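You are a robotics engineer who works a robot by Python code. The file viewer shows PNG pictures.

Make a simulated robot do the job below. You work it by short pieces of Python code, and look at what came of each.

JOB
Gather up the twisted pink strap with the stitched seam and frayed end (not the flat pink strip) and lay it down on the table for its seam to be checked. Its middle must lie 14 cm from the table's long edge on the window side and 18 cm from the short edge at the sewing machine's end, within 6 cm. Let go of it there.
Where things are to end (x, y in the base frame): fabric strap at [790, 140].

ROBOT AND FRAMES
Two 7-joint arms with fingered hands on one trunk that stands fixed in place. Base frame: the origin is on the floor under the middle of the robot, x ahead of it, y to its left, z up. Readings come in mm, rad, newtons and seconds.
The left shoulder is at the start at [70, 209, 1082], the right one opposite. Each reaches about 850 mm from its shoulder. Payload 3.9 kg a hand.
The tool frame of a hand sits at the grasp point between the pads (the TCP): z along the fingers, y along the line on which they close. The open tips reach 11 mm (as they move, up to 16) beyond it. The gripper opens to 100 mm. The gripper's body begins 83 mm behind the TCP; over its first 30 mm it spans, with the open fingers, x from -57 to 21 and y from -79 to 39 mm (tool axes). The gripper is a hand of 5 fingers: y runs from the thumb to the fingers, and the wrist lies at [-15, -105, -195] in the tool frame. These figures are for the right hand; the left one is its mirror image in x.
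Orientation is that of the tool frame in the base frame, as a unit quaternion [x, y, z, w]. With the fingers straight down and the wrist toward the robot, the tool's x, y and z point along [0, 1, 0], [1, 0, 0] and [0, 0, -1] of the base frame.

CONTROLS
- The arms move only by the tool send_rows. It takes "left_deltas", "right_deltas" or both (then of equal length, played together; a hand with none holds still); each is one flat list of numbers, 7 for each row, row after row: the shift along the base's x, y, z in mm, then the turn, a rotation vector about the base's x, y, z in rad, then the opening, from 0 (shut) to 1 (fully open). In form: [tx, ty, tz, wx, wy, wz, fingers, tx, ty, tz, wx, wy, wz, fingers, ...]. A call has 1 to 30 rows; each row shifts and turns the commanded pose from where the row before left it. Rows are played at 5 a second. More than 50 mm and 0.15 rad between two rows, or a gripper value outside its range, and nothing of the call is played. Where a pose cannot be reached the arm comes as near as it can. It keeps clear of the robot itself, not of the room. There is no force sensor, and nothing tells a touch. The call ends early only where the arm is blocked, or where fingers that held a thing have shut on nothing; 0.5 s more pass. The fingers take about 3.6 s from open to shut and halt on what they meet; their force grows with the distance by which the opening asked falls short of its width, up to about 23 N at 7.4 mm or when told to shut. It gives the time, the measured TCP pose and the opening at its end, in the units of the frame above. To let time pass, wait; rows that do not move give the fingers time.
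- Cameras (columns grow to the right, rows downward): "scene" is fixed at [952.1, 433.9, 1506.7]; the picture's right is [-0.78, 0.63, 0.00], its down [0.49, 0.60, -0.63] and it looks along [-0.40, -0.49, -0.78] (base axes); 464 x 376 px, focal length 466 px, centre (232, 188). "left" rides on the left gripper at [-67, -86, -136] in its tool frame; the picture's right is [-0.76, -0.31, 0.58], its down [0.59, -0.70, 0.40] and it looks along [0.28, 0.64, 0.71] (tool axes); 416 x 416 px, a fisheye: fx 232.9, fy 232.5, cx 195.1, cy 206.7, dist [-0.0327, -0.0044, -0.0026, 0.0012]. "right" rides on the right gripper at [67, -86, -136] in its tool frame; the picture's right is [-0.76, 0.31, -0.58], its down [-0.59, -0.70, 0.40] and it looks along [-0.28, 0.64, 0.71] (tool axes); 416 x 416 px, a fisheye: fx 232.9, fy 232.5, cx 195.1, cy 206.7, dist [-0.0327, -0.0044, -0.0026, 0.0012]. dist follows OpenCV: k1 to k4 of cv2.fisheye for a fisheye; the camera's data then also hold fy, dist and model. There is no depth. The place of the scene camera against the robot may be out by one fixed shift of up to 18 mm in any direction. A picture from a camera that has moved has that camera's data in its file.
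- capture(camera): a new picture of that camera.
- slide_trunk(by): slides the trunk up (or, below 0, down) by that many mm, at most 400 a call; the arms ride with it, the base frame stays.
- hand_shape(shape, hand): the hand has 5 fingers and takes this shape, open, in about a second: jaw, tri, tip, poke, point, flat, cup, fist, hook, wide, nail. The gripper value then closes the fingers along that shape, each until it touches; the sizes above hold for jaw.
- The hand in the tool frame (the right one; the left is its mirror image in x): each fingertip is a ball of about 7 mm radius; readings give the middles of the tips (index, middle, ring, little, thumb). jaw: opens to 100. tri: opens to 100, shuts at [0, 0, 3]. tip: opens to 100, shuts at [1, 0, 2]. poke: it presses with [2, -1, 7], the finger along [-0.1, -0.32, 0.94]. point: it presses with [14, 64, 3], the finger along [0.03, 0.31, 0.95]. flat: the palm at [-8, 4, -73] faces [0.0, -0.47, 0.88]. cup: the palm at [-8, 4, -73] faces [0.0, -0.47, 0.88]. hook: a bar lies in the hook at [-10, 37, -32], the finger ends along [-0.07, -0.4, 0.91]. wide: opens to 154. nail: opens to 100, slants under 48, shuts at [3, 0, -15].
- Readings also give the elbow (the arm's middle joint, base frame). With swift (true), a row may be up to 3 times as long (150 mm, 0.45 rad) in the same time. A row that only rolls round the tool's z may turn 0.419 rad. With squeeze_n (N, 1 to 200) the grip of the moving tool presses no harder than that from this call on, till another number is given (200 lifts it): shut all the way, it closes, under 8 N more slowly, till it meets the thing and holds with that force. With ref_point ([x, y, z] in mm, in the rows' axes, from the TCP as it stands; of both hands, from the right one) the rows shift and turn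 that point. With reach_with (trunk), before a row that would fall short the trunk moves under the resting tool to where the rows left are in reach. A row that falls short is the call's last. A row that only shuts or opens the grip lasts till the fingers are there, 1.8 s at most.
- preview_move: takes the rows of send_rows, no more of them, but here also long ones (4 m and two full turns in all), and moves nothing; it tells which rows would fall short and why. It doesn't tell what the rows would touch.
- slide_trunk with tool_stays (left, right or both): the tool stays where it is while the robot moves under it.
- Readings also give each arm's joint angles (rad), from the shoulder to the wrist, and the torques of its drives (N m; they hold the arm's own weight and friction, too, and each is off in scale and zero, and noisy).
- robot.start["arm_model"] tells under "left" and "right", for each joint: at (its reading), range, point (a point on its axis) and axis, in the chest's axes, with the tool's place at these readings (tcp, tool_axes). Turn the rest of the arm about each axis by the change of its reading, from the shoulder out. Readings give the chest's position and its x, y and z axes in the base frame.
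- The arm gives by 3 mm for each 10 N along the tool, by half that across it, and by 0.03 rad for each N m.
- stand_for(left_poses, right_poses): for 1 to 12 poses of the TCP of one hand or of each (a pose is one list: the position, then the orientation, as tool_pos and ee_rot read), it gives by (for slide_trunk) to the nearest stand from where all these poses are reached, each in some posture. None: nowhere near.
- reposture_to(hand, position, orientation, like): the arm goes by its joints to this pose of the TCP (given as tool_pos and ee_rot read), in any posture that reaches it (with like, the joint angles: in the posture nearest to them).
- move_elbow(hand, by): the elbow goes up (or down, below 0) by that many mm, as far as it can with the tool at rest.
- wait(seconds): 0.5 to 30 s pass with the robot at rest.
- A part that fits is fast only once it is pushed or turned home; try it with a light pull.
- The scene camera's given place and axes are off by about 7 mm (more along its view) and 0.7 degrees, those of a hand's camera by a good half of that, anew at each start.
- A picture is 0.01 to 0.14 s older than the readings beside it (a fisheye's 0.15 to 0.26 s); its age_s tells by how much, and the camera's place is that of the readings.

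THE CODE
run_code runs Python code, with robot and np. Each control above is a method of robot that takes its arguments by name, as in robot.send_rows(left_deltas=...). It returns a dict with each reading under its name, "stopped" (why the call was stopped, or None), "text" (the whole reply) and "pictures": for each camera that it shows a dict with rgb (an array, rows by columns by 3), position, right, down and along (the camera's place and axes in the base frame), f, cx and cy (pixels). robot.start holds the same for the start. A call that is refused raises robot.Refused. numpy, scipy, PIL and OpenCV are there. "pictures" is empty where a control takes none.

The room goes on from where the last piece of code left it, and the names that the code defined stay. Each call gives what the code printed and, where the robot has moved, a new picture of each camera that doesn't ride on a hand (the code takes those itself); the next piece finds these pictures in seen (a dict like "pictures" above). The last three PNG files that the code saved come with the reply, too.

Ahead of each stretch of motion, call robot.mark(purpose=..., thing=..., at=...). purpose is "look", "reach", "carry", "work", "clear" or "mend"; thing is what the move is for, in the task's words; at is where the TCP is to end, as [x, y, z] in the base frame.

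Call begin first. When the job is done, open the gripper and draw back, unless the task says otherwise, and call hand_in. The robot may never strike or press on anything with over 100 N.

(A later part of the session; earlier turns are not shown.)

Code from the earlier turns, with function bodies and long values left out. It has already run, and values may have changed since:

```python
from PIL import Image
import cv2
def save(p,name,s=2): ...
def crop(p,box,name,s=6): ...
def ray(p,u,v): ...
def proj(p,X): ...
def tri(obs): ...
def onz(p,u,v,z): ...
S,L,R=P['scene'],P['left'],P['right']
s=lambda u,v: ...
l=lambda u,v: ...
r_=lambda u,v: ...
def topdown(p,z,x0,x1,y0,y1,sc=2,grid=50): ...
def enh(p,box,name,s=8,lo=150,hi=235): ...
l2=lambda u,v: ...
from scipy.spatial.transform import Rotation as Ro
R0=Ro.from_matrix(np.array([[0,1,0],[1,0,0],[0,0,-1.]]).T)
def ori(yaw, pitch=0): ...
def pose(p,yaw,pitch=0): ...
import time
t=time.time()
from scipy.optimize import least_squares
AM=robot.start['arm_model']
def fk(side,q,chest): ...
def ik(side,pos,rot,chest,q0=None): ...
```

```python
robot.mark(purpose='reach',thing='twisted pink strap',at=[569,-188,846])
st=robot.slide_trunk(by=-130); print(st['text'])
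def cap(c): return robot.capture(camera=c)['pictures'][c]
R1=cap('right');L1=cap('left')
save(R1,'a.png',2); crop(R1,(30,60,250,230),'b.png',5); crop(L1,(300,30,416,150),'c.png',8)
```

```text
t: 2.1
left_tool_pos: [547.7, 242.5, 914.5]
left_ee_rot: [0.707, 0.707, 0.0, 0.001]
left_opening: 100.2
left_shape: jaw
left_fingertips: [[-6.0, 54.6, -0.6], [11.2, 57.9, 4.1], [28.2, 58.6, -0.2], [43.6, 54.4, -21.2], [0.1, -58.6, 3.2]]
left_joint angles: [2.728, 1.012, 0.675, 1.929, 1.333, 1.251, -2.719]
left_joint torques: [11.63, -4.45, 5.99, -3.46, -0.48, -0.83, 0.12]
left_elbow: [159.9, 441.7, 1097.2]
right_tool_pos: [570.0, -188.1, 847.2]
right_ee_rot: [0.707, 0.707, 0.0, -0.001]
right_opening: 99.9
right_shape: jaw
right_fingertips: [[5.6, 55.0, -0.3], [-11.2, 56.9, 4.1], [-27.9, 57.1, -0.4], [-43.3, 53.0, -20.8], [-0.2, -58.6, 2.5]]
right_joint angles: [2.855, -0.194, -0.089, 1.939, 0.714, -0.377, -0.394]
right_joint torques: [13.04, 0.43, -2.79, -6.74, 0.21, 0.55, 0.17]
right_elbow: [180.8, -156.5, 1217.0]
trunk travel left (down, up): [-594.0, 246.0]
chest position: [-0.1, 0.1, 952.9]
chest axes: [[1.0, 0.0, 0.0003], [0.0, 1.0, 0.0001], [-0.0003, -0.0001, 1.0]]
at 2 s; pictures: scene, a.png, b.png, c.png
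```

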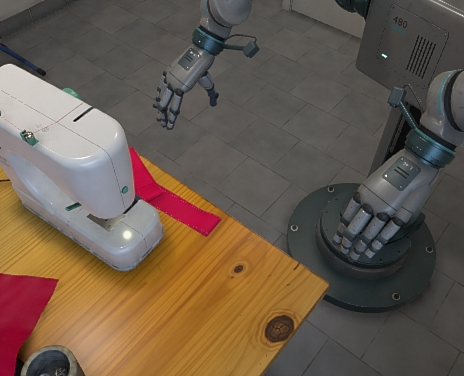

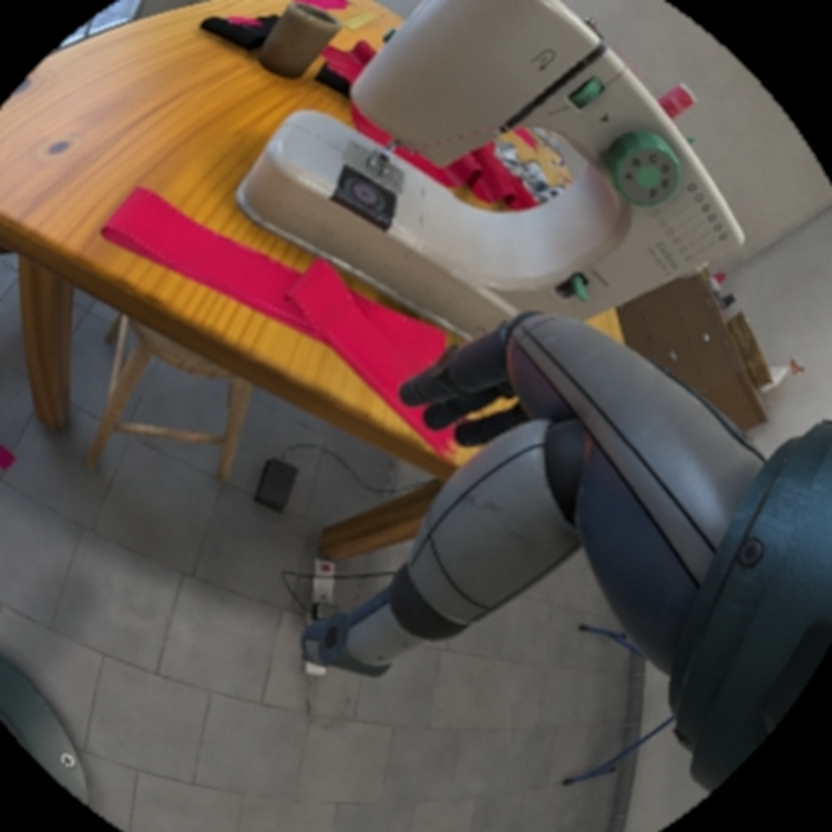

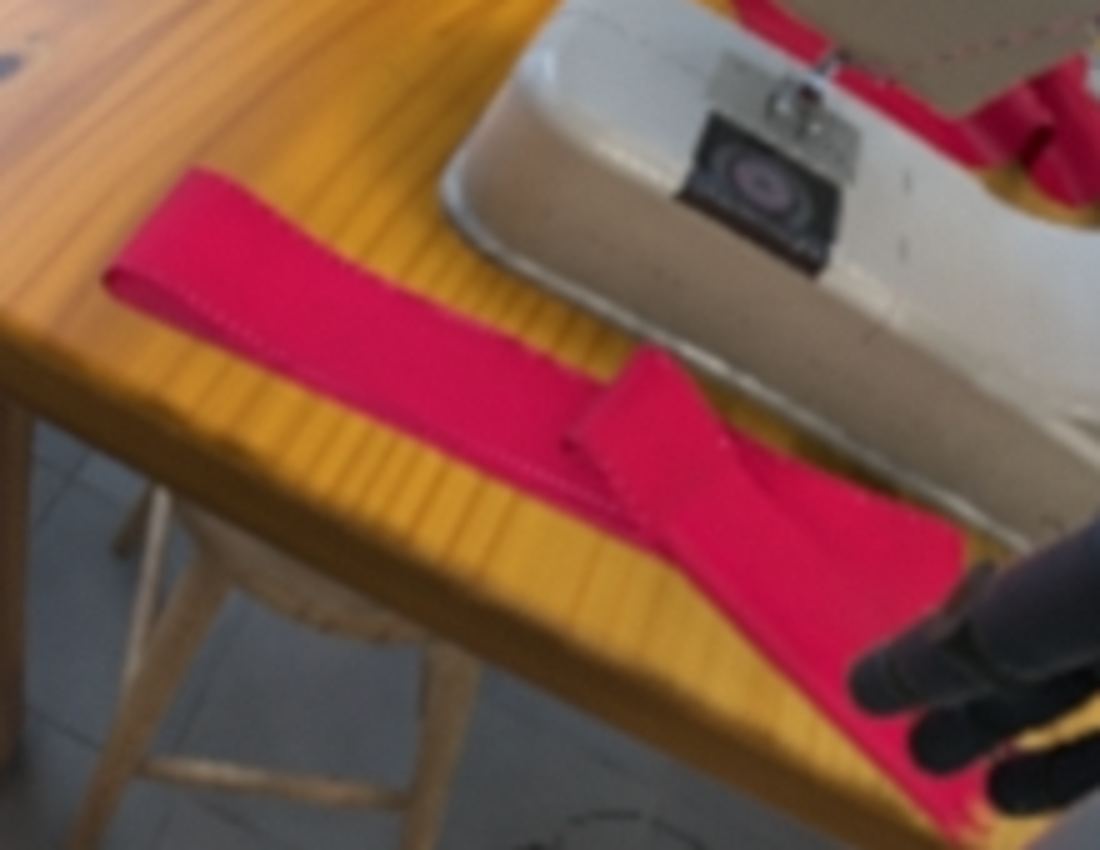

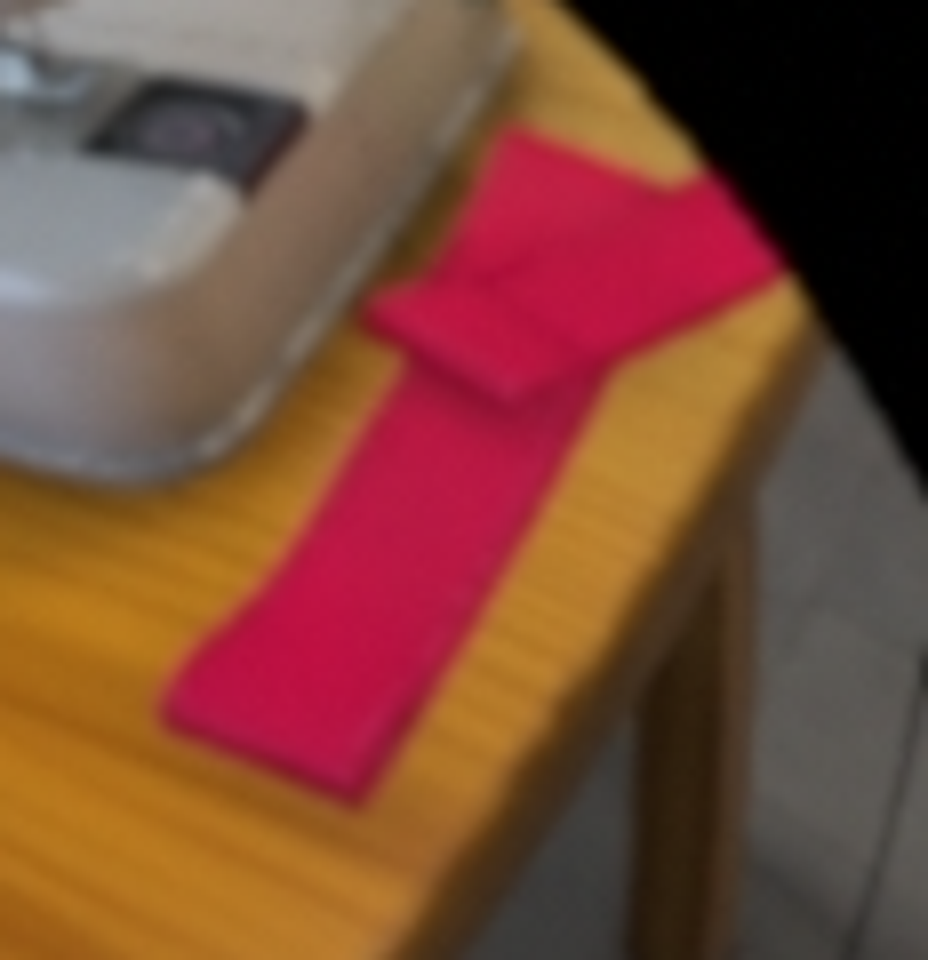

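```python
enh(R1,(120,115,235,230),'a.png',9,140,215)
enh(R1,(45,85,160,180),'b.png',9,130,215)
enh(L1,(335,38,410,100),'c.png',13,150,215)
```

```text
at 2 s; pictures: a.png, b.png, c.png
```

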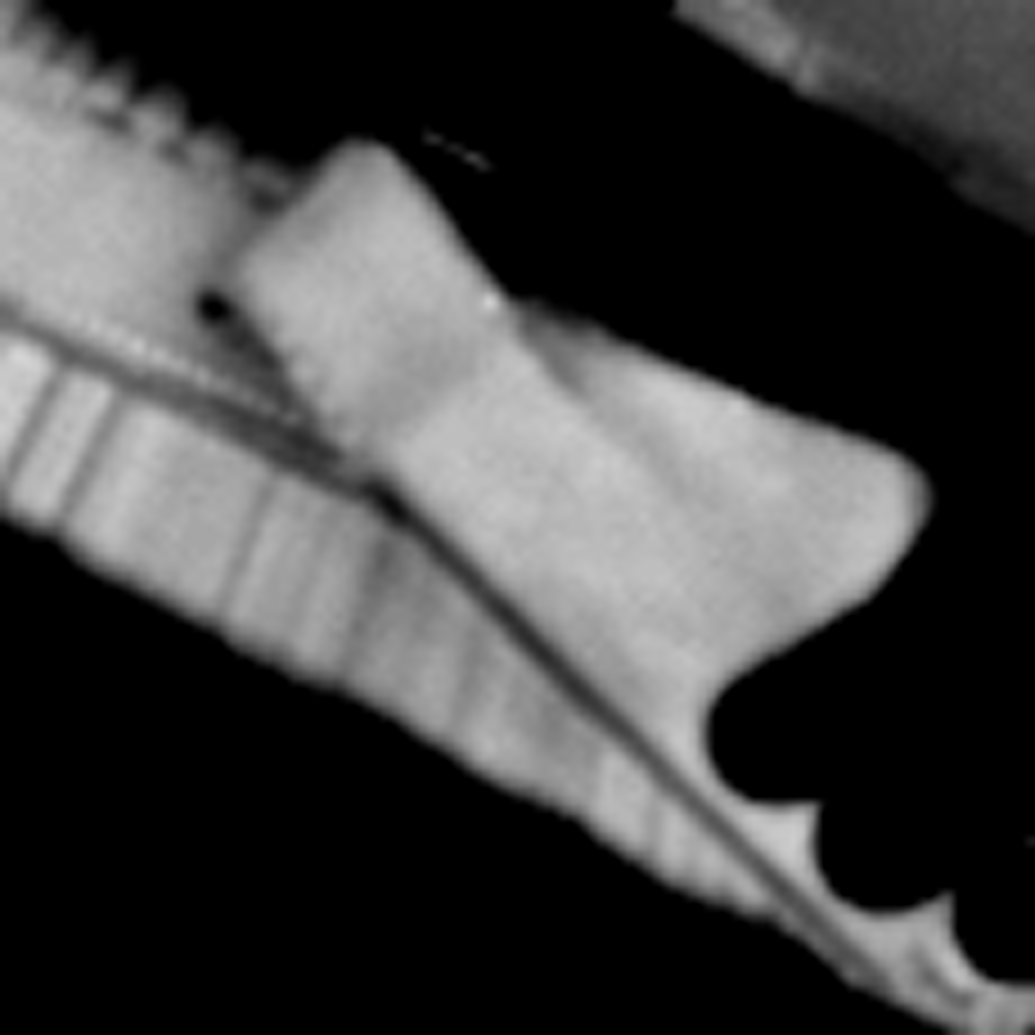

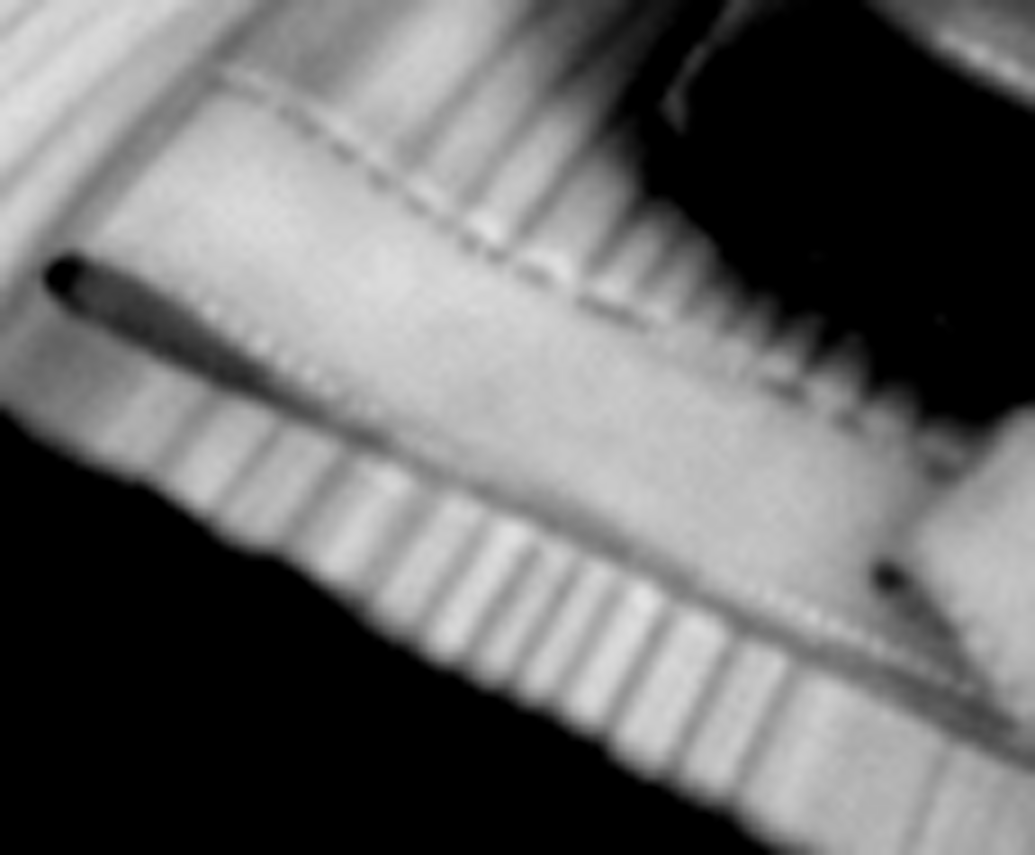

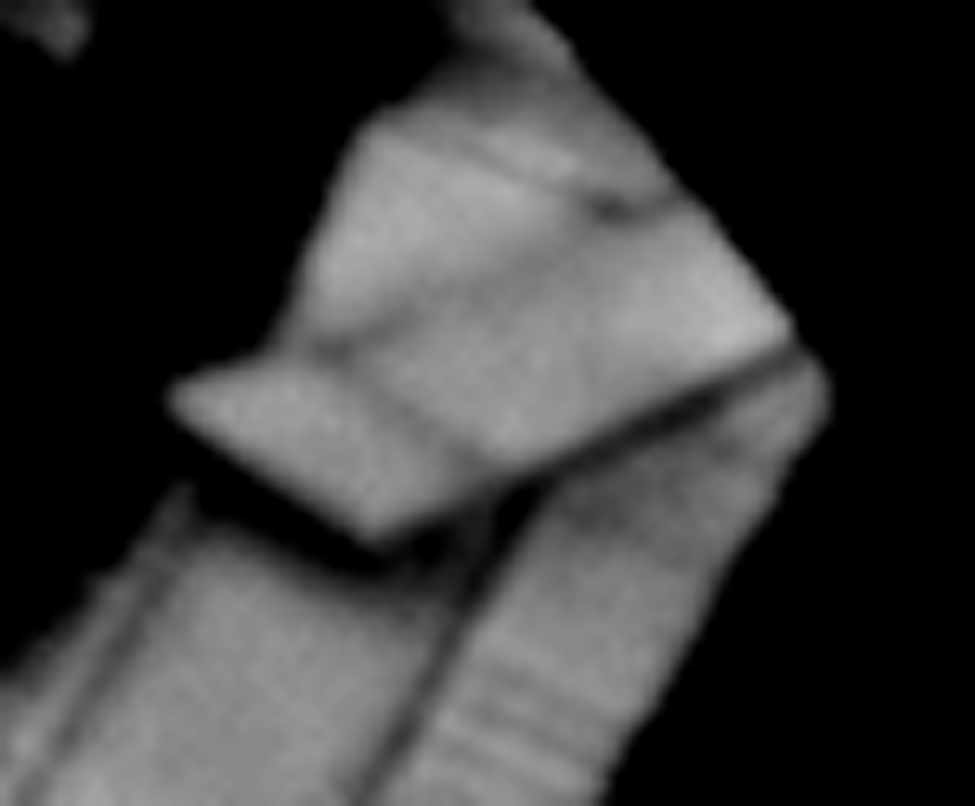

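```python
cur={'p':np.array(st['right_tool_pos']),'r':Ro.from_quat(st['right_ee_rot']),'g':1.0}
def plan(wps,step=25,astep=0.08,start=None):
    c=dict(cur if start is None else start); rows=[]
    for w in wps:
        p,r,g=np.array(w[0],float),w[1],w[2]; sp=w[3] if len(w)>3 else step
        d=p-c['p']; rv=(r*c['r'].inv()).as_rotvec()
        n=max(1,int(np.ceil(max(np.linalg.norm(d)/sp,np.linalg.norm(rv)/astep)-1e-6)))
        for i in range(n): rows.append(list(d/n)+list(rv/n)+[c['g']+(g-c['g'])*(i+1)/n])
        c={'p':p,'r':r,'g':g}
    return rows,c
def flat(rows): return [float(v) for r in rows for v in r]
def show(s):
    print('t',s['t'],'stopped',s['stopped'])
    for k in ['right_tool_pos','right_ee_rot','right_opening','right_fingertips','right_joint angles','right_joint torques','right_elbow']: print(k,np.round(s[k],3).tolist())
def go(wps,step=25,astep=0.08,**kw):
    global cur,st
    rows,c=plan(wps,step,astep)
    st=robot.send_rows(right_deltas=flat(rows),**kw); cur=c; show(st); return st
robot.mark(purpose='reach',thing='twisted pink strap',at=[675,-225,835])
go([([675,-225,835],ori(5),0.85)])
R2=cap('right'); save(R2,'a.png',2); crop(R2,(70,130,240,300),'b.png',6); enh(R2,(70,130,240,300),'c.png',6,130,220)
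```

```text
t 3.6 stopped None
right_tool_pos [672.8, -224.3, 831.5]
right_ee_rot [0.677, 0.736, 0.0, -0.001]
right_opening 87.4
right_fingertips [[6.6, 49.1, 2.1], [-11.6, 50.0, 4.0], [-26.5, 50.2, 0.2], [-43.5, 49.0, -18.2], [-0.3, -49.9, 3.3]]
right_joint angles [2.498, -0.051, -0.161, 1.454, 0.653, -0.531, -0.4]
right_joint torques [19.37, -2.09, -2.34, -7.06, 0.2, 0.47, 0.17]
right_elbow [267.2, -197.9, 1166.2]
at 4 s; pictures: scene, a.png, b.png, c.png
```

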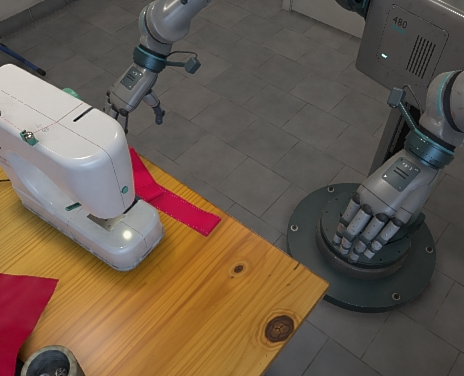

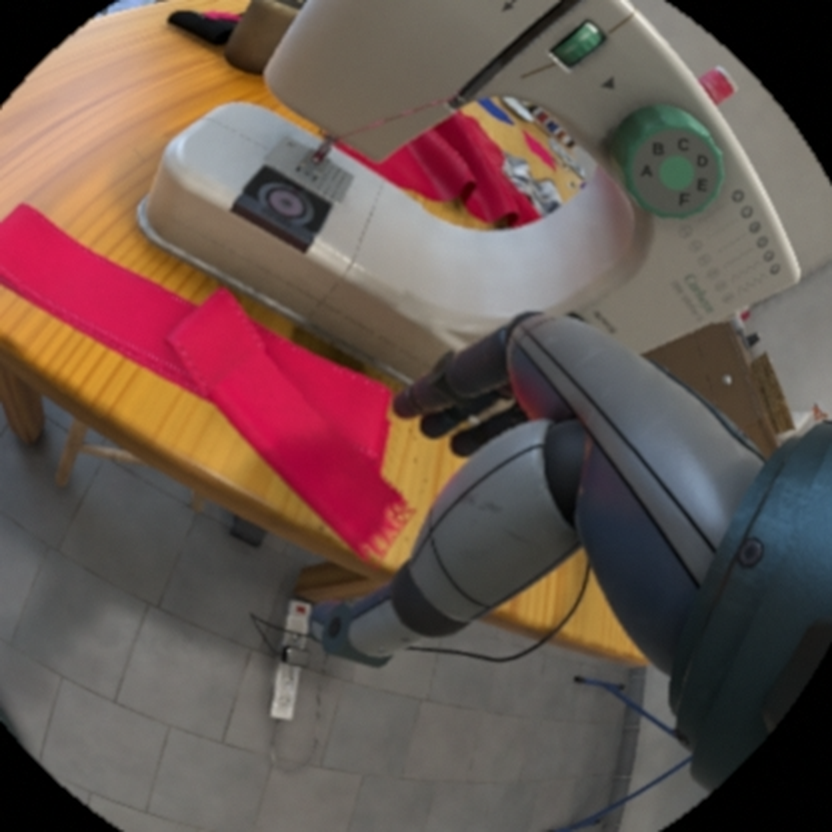

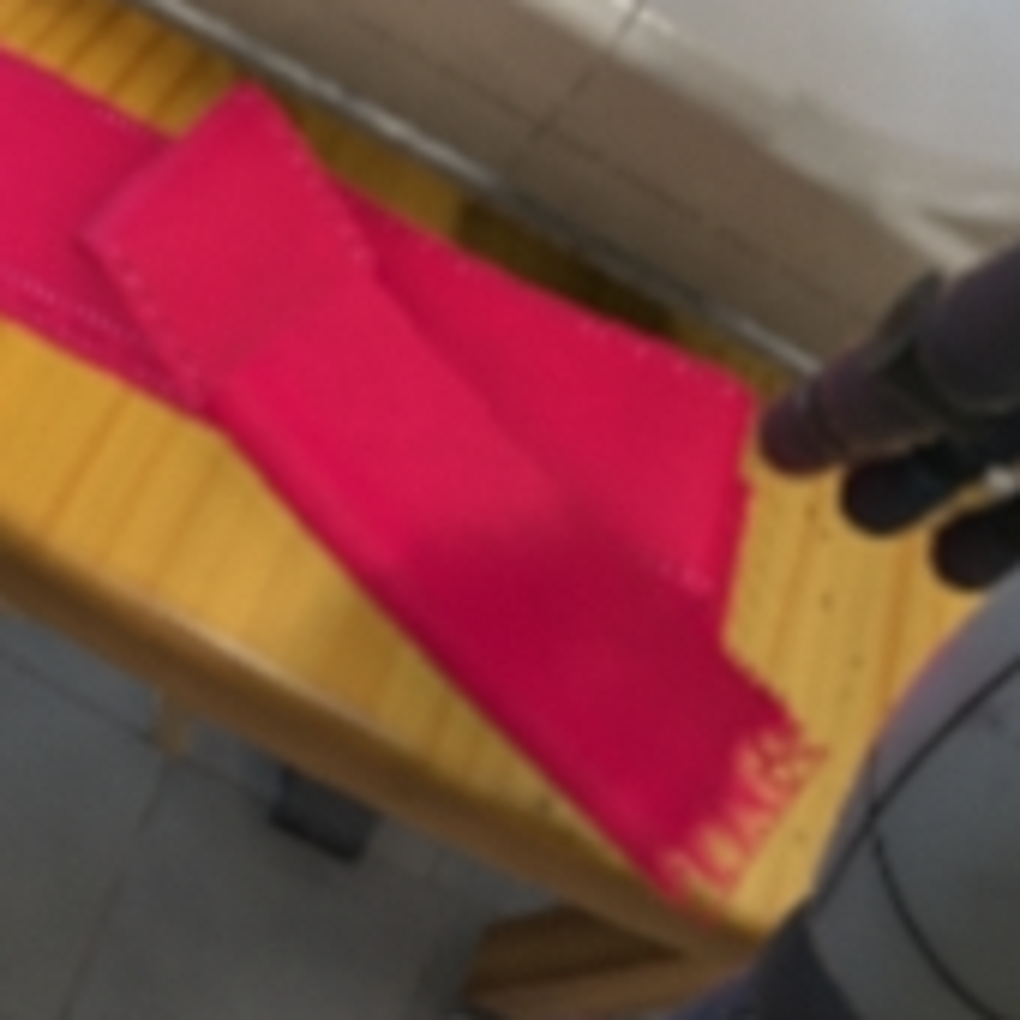

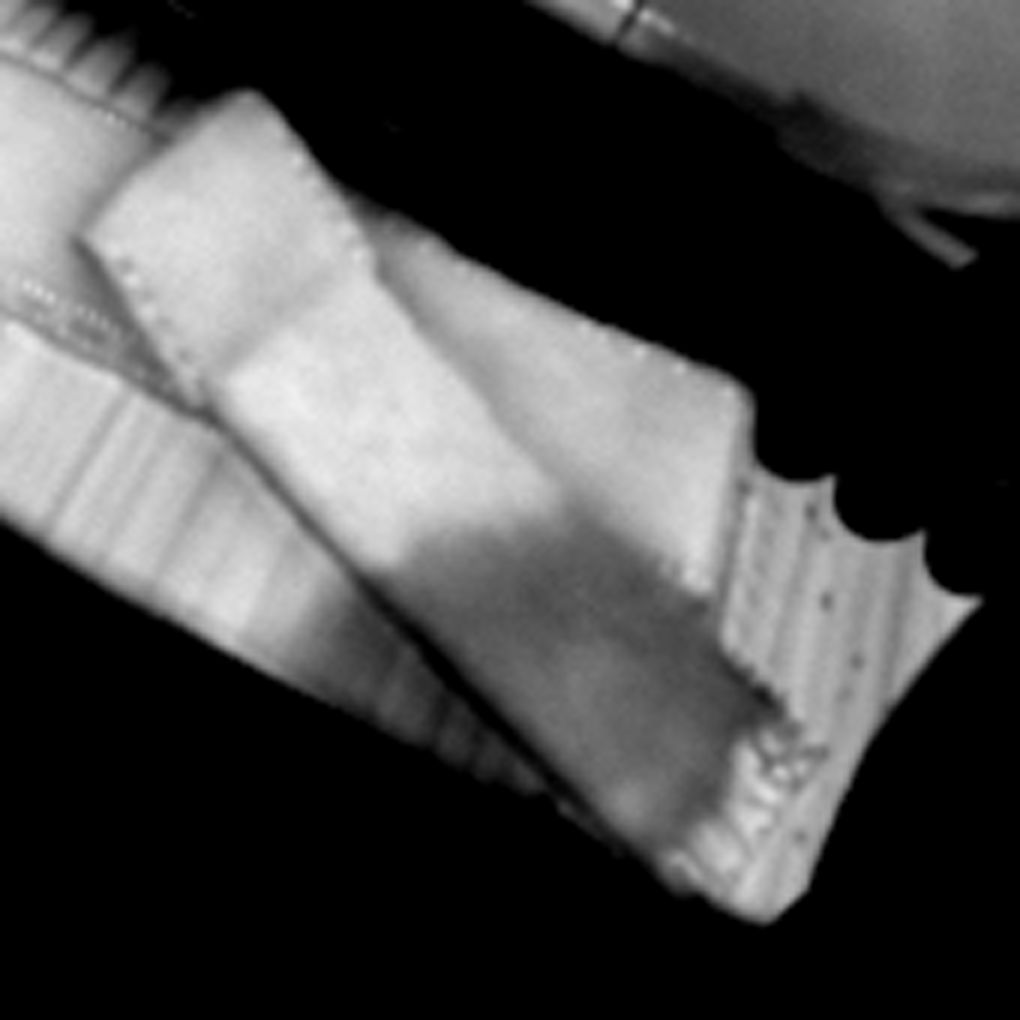

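```python
def tips(s): return np.array(s['right_tool_pos'])+Ro.from_quat(s['right_ee_rot']).apply(np.array(s['right_fingertips']))
def over(p,pts,box,name,s=6,rad=7):
    a=cv2.resize(p['rgb'][box[1]:box[3],box[0]:box[2]],None,fx=s,fy=s,interpolation=cv2.INTER_CUBIC)
    for X in pts:
        uv=proj(p,X); rr=rad*p['f']/np.linalg.norm(X-p['position'])*s
        cv2.circle(a,(int((uv[0]+.5-box[0])*s),int((uv[1]+.5-box[1])*s)),int(rr),(0,255,0),1)
    Image.fromarray(a).save(name)
over(R2,tips(st),(130,170,270,350),'a.png',6)
ims=[topdown(p,768,620,820,-290,60,3) for p in (R,R1,R2)]
Image.fromarray(np.vstack(ims)).save('b.png')
over(seen['scene'],tips(st),(90,60,190,160),'c.png',8)
r1=lambda u,v:(R1,30+u/5-.5,60+v/5-.5)
r2=lambda u,v:(R2,70+u/6-.5,130+v/6-.5)
l1=lambda u,v:(L1,300+u/8-.5,30+v/8-.5)
print('knot',tri([(R,22.5,128.3),(R1,29,73.5)]))
print('fold near',tri([r_(497,368),r1(562,440),r2(80,238)]))
print('fold far',tri([r_(580,265),r1(648,343),r2(245,85)]))
print('bottom end corner',tri([r_(897,478),r2(752,485)]))
print('fray far',tri([r_(940,635),r2(800,725)]))
print('fray near',tri([r_(865,725),r2(675,897),r1(955,840)]))
print('crossing',tri([r_(590,478),r2(222,435),r1(675,565)]))
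```

```text
knot (array([690.8, 116.8, 759.6]), [array([-0.5,  0. ]), array([ 0.6, -0. ])])
fold near (array([ 706.8, -104. ,  762.6]), [array([-1. , -0.1]), array([0.9, 0.1]), array([0.6, 0.2])])
fold far (array([ 747.9, -104.9,  773.8]), [array([-1. , -0.4]), array([1. , 0.5]), array([0.4, 0. ])])
bottom end corner (array([ 769.5, -232.3,  758.9]), [array([-0.3, -0.2]), array([0.4, 0.3])])
fray far (array([ 779.9, -299.8,  686.2]), [array([ 0.2, -0.7]), array([-0.4,  1. ])])
fray near (array([ 686.3, -259.4,  754.3]), [array([-0.4, -0.1]), array([ 0.6, -0.1]), array([0.1, 0.2])])
crossing (array([ 696.3, -146.9,  762.5]), [array([-0.3,  0.1]), array([0.6, 0.8]), array([-0.1, -0.8])])
at 4 s; pictures: a.png, b.png, c.png
```

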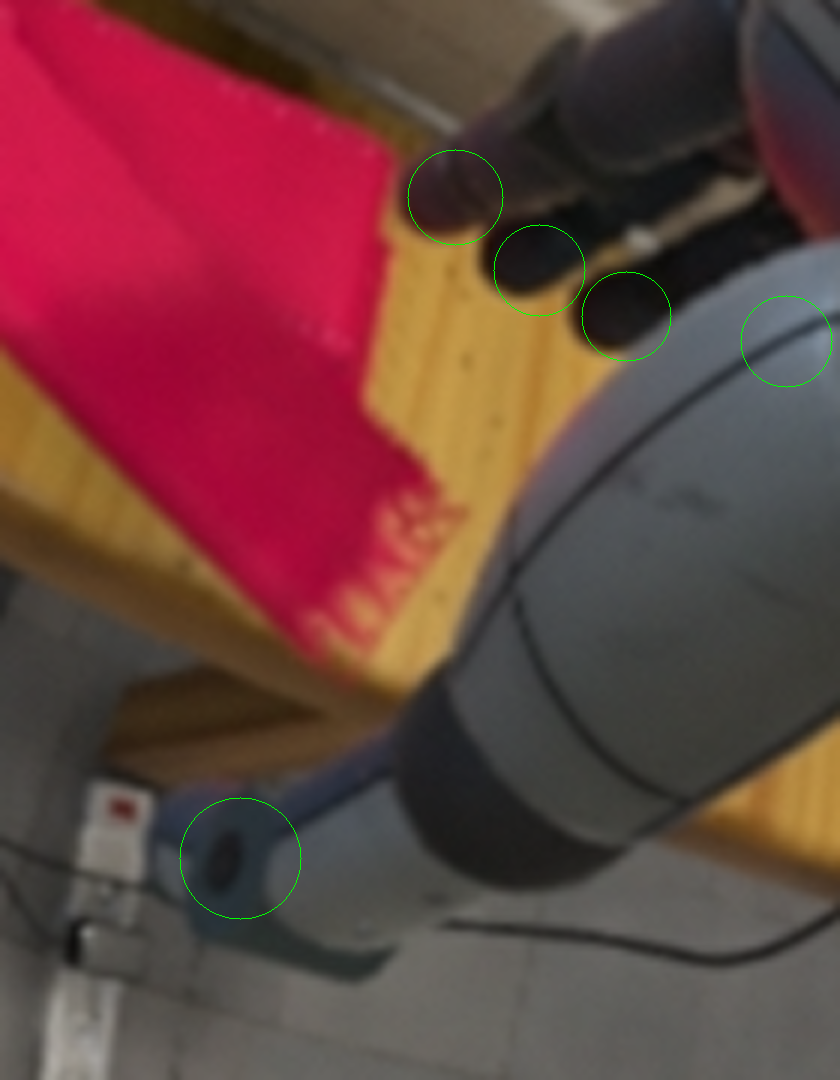

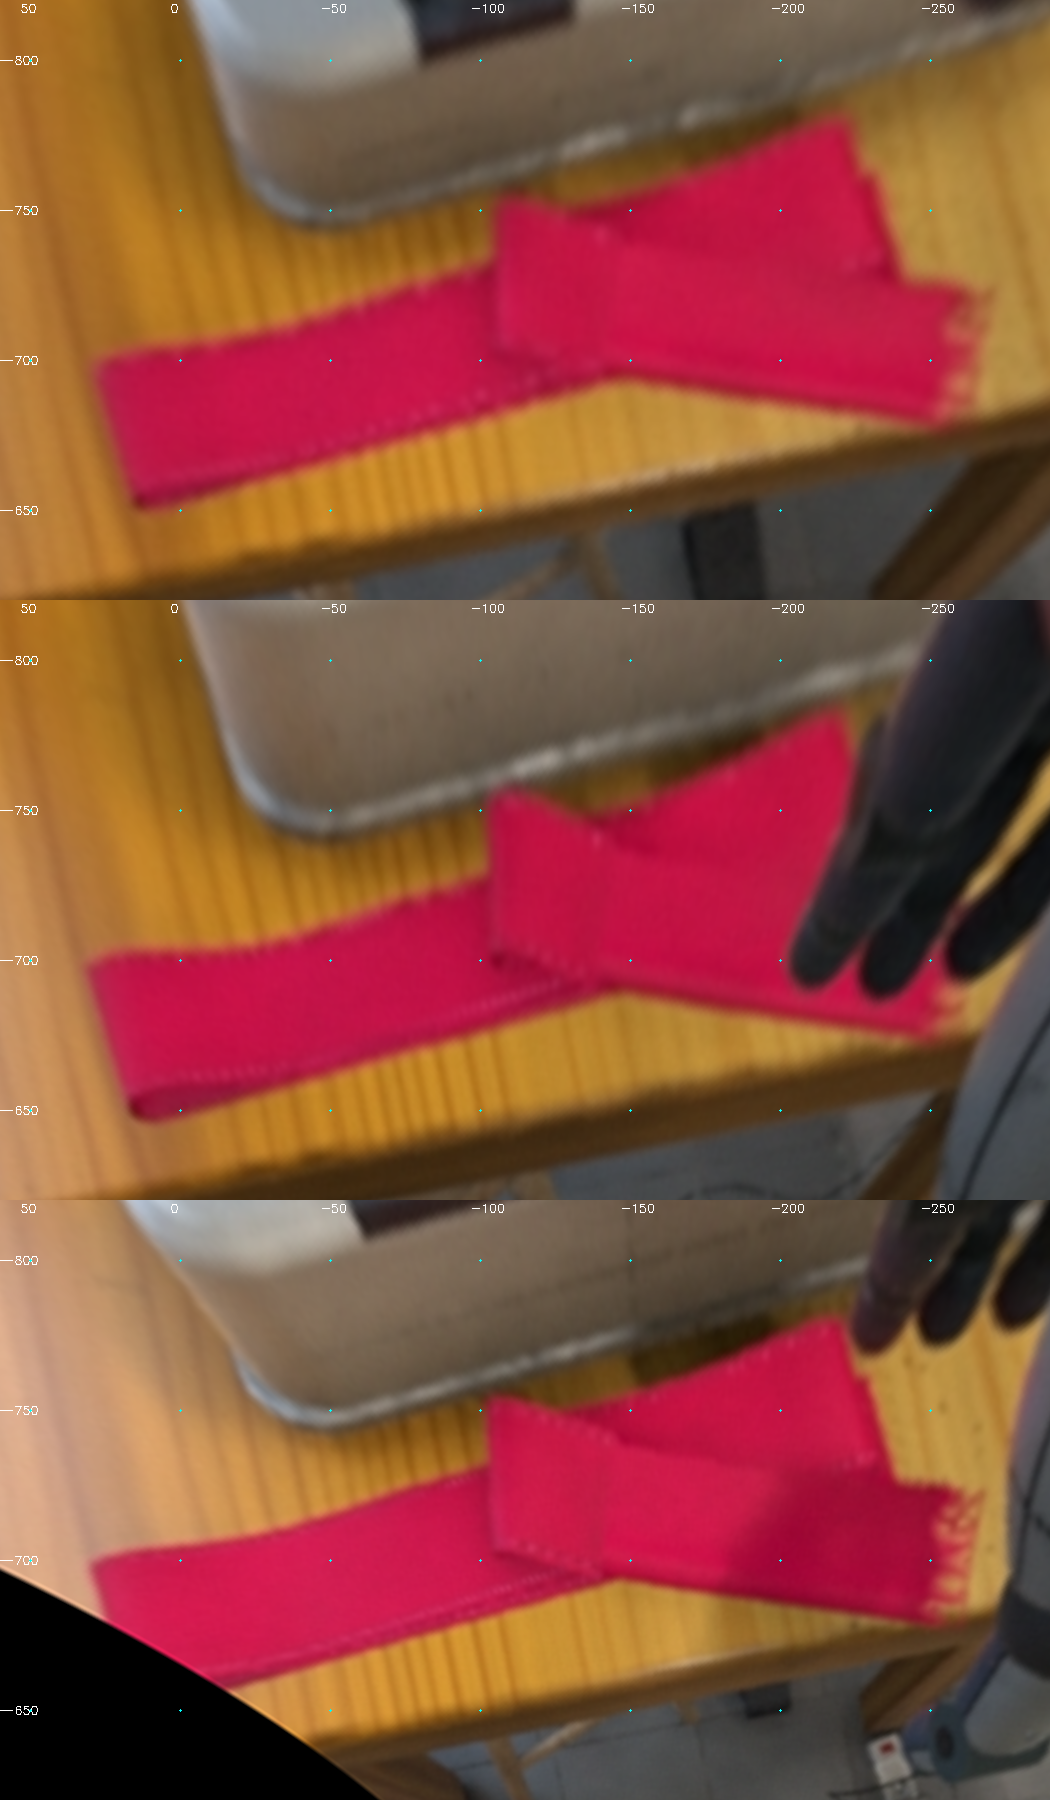

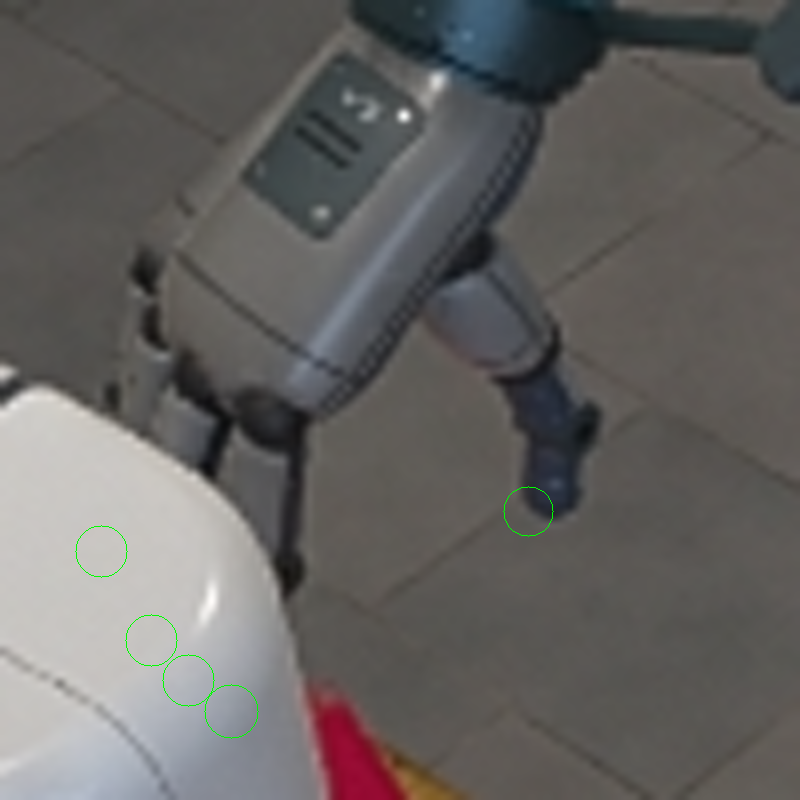

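```python
S2=seen['scene']; st2=st
def ltips(s): return np.array(s['left_tool_pos'])+Ro.from_quat(s['left_ee_rot']).apply(np.array(s['left_fingertips']))
over(L,ltips(robot.start),(120,170,260,350),'a.png',6)
over(S,tips(robot.start),(130,0,230,90),'b.png',9)
over(S2,ltips(st2),(320,190,420,280),'c.png',9)
```

```text
at 4 s; pictures: a.png, b.png, c.png
```

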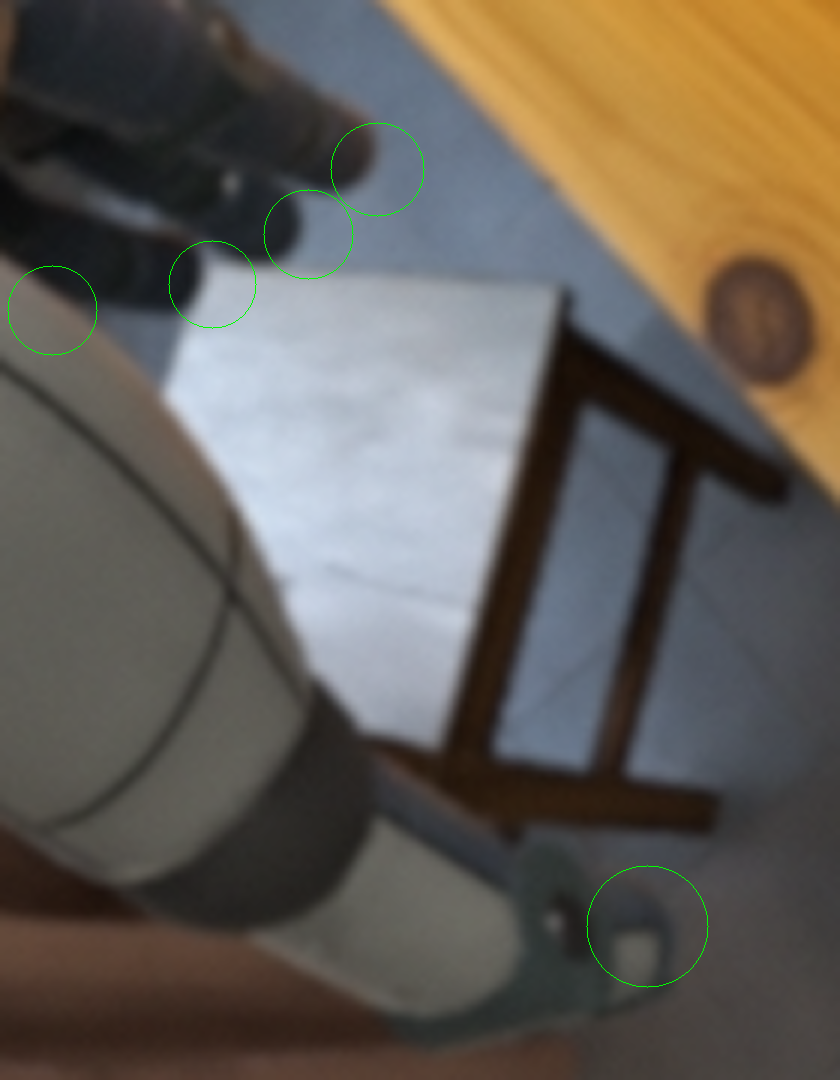

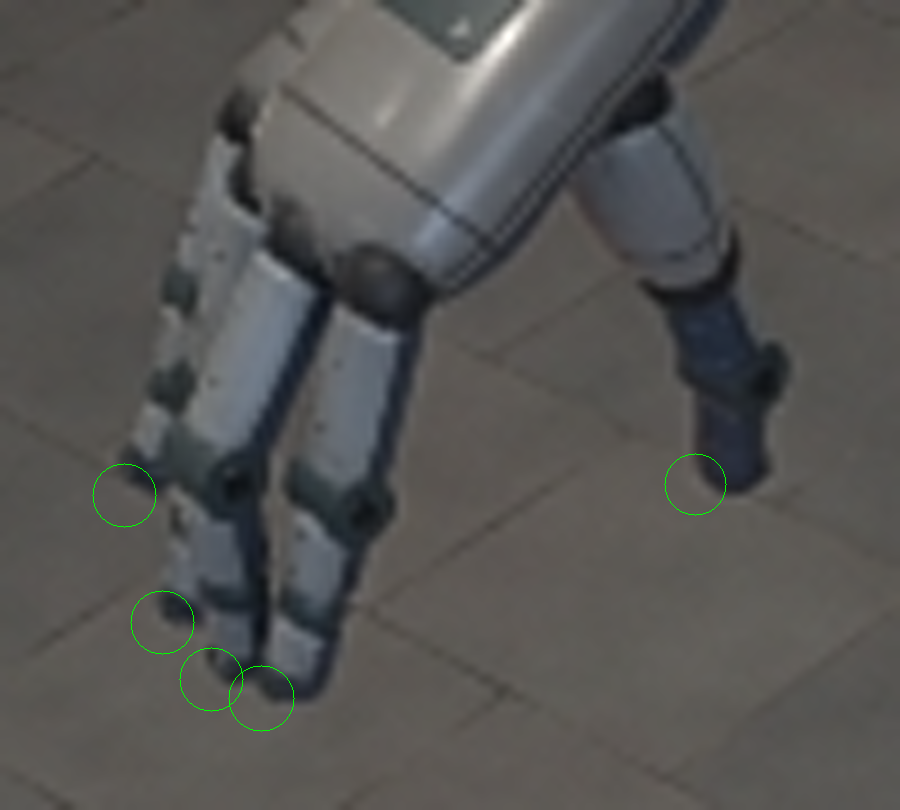

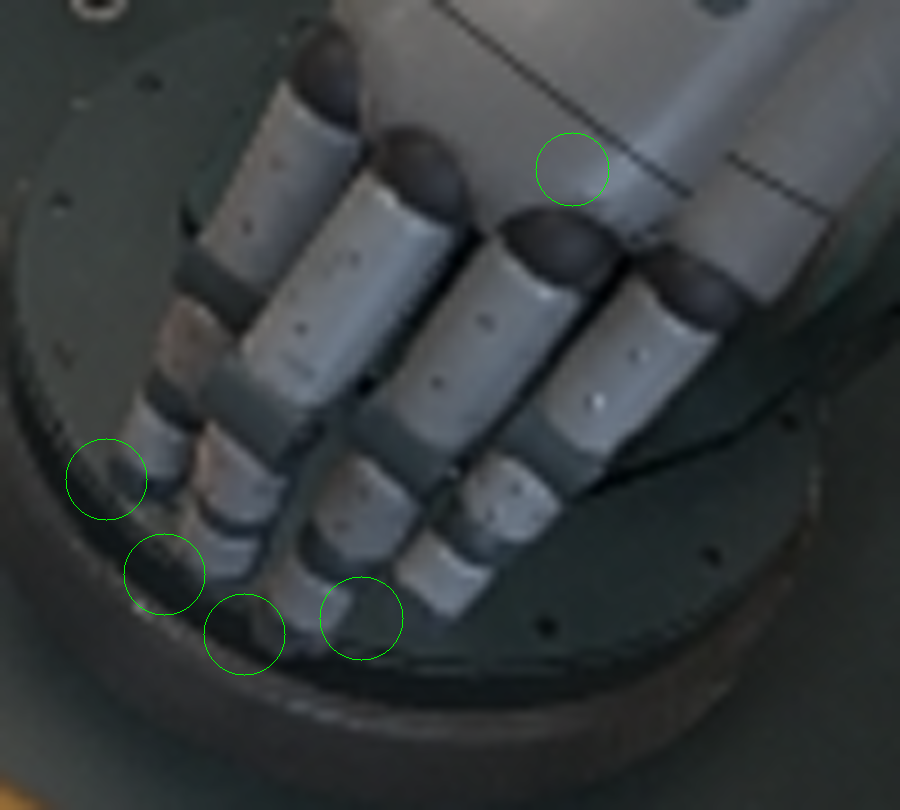

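```python
def corr(p,e):
    M=np.stack([p['right'],p['down'],p['along']],1); q=dict(p)
    q['position']=p['position']+M@e[:3]; M2=M@Ro.from_rotvec(e[3:]).as_matrix()
    q['right'],q['down'],q['along']=M2.T; return q
camid=lambda p: 0 if p.get('model')!='fisheye' else (1 if (p is L or p is L1) else 2)
def dark(p,u,v,r=4):
    a=p['rgb'].astype(float).sum(2)
    for _ in range(5):
        ui,vi=int(round(u)),int(round(v)); w=a[vi-r:vi+r+1,ui-r:ui+r+1]; w=np.clip((np.median(w)+w.min())/2-w,0,None)
        vv,uu=np.mgrid[vi-r:vi+r+1,ui-r:ui+r+1]; u=(uu*w).sum()/w.sum(); v=(vv*w).sum()/w.sum()
    return (p,u,v)
known=[]
T=tips(st2)
for i,(u,v) in zip([0,1,2,4],[(443,190),(523,252),(613,305),(208,850)]): known.append((R2,T[i],130+u/6-.5,170+v/6-.5))
known.append((S2,T[4],90+553/8-.5,60+492/8-.5))
T=ltips(robot.start)
for i,(u,v) in zip([0,1,2,4],[(333,152),(258,222),(162,270),(618,940)]): known.append((L,T[i],120+u/6-.5,170+v/6-.5))
T=tips(robot.start)
for i,(u,v) in zip([0,1,2,3,4],[(292,672),(238,653),(188,597),(147,467),(733,462)]): known.append((S,T[i],130+u/9-.5,v/9-.5))
T=ltips(st2)
for i,(u,v) in zip([0,1,2,3],[(150,462),(213,552),(298,615),(420,605)]): known.append((S2,T[i],320+u/9-.5,190+v/9-.5))
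k1=[dark(S,238,268.5),dark(L,300,192),dark(R,22.5,128.3),dark(R1,29,73.5),dark(L1,*(proj(L1,[692,119,762])+[-3,0]),r=6)]
k2=[dark(S,279.5,328,18),dark(L,246,223,13),dark(L1,*(proj(L1,[712,250,762])),r=15)]
print([k[1:] for k in k1],[k[1:] for k in k2])
feats=[(k1,1,.4),(k2,1,.6),([r_(590,478),r2(222,435),r1(675,565)],0,.7),([r_(897,478),r2(752,485)],0,.7),
 ([s(778,622),l(310,830),r_(80,238),r1(103,277),l1(362,805)],0,1),([s(678,745),l(163,748),r_(152,115),r1(192,168),l1(158,712)],0,1),
 ([s(378,437),l(475,452),r_(497,368),r1(562,440),r2(80,238),l1(510,405)],0,1),([l(352,362),r_(580,265),r1(648,343),r2(245,85),l1(362,318)],0,1),
 ([(R,143,145.5),l2(487,567),r1(763,182),(R2,141.3,101.5),l1(185,133)],0,.7)]
X0=np.array([tri(f[0])[0] for f in feats])
def res(x):
    E=x[:18].reshape(3,6); zt=x[18]; X=x[19:].reshape(-1,3); out=[]
    for p,Xk,u,v in known: out+=list((proj(corr(p,E[camid(p)]),Xk)-[u,v])/1.3)
    for (ob,ont,sg),Xk in zip(feats,X):
        for p,u,v in ob: out+=list((proj(corr(p,E[camid(p)]),Xk)-[u,v])/sg)
        if ont: out.append((Xk[2]-zt)/.2)
    out+=list(E[0,:3]/12)+list(E[0,3:]/.01)+list(E[1:,:3].ravel()/3)+list(E[1:,3:].ravel()/.006)
    return np.array(out)
sol=least_squares(res,np.r_[np.zeros(18),762,X0.ravel()],loss='soft_l1',x_scale='jac')
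E=sol.x[:18].reshape(3,6); print(E.round(3),sol.x[18],sol.x[19:].reshape(-1,3).round(1),np.sqrt((sol.fun**2).mean()))
print('sd',np.sqrt(np.linalg.inv(sol.jac.T@sol.jac)[18,18]))
zt=sol.x[18]
ims=[topdown(corr(p,E[camid(p)]),zt+3,620,820,-290,60,3) for p in (S,R1,R2)]
Image.fromarray(np.vstack(ims)).save('b.png')
```

```text
[(np.float64(237.88292682926829), np.float64(268.8536585365854)), (np.float64(299.7106529209622), np.float64(192.06254295532645)), (np.float64(22.84141647421093), np.float64(128.1070053887606)), (np.float64(29.220324508966694), np.float64(73.31426131511529)), (np.float64(282.71338199513383), np.float64(154.7839416058394))] [(np.float64(279.75637131916017), np.float64(327.9870592895814)), (np.float64(247.8060844370861), np.float64(223.03994205298014)), (np.float64(216.89928019477082), np.float64(195.25463109982005))]
[[-5.336e+00  1.343e+00  5.199e+00 -4.000e-03 -2.000e-03  1.000e-03]
 [ 3.082e+00  1.077e+00  4.908e+00 -3.000e-03  1.300e-02 -1.000e-03]
 [ 4.422e+00  1.649e+00  7.620e-01 -1.000e-03 -1.100e-02 -2.000e-03]] 758.2733546531477 [[ 690.5  117.2  758.3]
 [ 706.1  243.4  758.3]
 [ 696.5 -149.   760.9]
 [ 752.  -227.9  777.9]
 [ 649.7   15.   766.2]
 [ 695.7   28.8  767.3]
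 [ 701.2 -107.3  768.7]
 [ 748.3 -106.4  771.7]
 [ 789.9  -99.9  813.6]] 0.6224093158973222
sd 1.677420327841344
at 4 s; pictures: b.png
```

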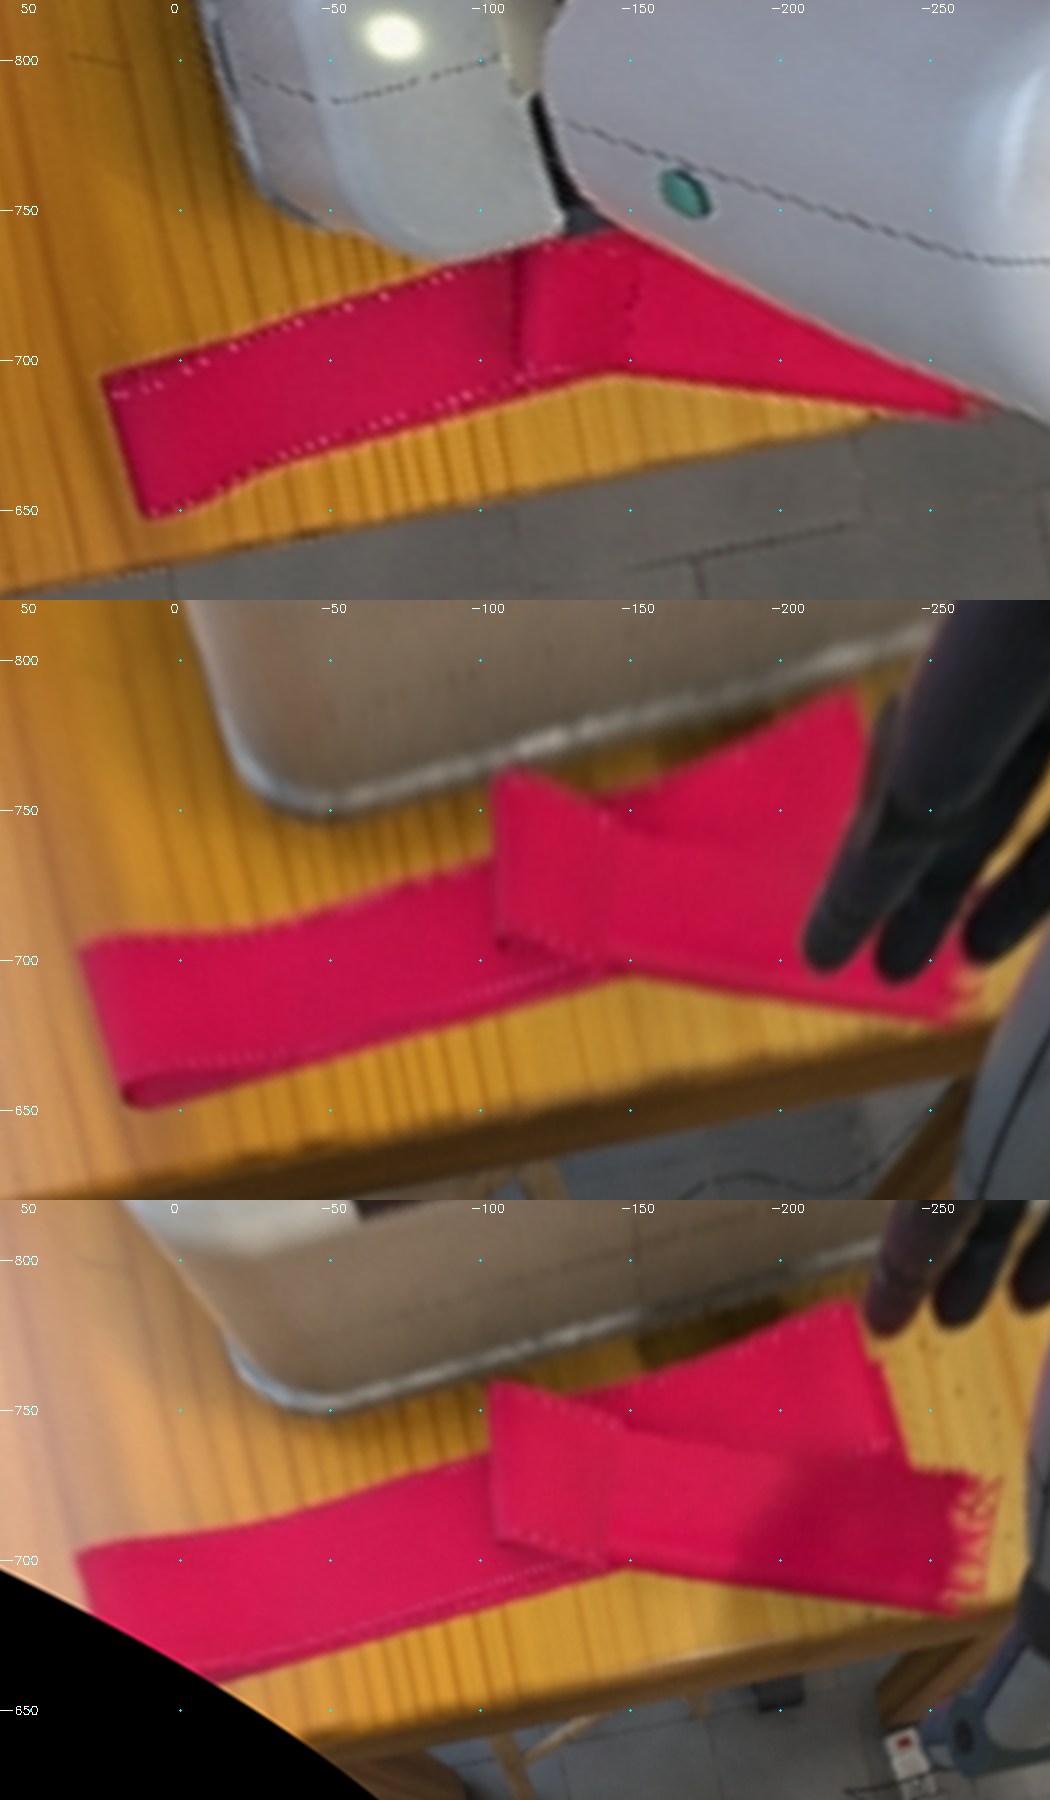

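```python
def planeview(p,O,A,B,a0,a1,b0,b1,sc=6,grid=10,gain=1.0):
    aa=np.arange(a0,a1,1/sc); bb=np.arange(b0,b1,1/sc); AA,BB=np.meshgrid(aa,bb)
    W=np.array(O)+AA[...,None]*np.array(A)+BB[...,None]*np.array(B)
    uv=proj(p,W).astype(np.float32); im=np.clip(cv2.remap(p['rgb'],uv[...,0],uv[...,1],cv2.INTER_CUBIC)*gain,0,255).astype(np.uint8)
    for a in range(a0,a1,grid):
        cv2.putText(im,str(a),(int((a-a0)*sc)-8,12),0,0.4,(255,255,0),1)
        for b in range(b0,b1,grid): cv2.circle(im,(int((a-a0)*sc),int((b-b0)*sc)),1,(0,255,255),-1)
    for b in range(b0,b1,grid): cv2.putText(im,str(b),(2,int((b-b0)*sc)+4),0,0.4,(255,255,0),1)
    return im
s0=robot.start; Rt=Ro.from_quat(s0['right_ee_rot']).as_matrix(); O=np.array(s0['right_tool_pos'])
Rt2=Ro.from_quat(st2['right_ee_rot']).as_matrix(); O2=np.array(st2['right_tool_pos'])
for nm,xx in (('a.png',10),('b.png',20)):
    ims=[planeview(corr(p,E[camid(p)]),O+Rt[:,0]*xx,Rt[:,1],Rt[:,2],-10,90,-110,20,5,gain=1.7) for p in (S,R)]
    ims+=[planeview(corr(R2,E[2]),O2+Rt2[:,0]*xx,Rt2[:,1],Rt2[:,2],-10,90,-110,20,5,gain=1.7)]
    Image.fromarray(np.hstack(ims)).save(nm)
# machine front plane check
n=np.array([.974,.225,0]); tt=np.array([.225,-.974,0])
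ims=[planeview(corr(p,E[camid(p)]),n*721+[0,0,758],tt,[0,0,-1],190,420,-80,20,5,grid=20) for p in (R,R1,R2)]
Image.fromarray(np.vstack(ims)).save('c.png')
```

```text
at 4 s; pictures: a.png, b.png, c.png
```

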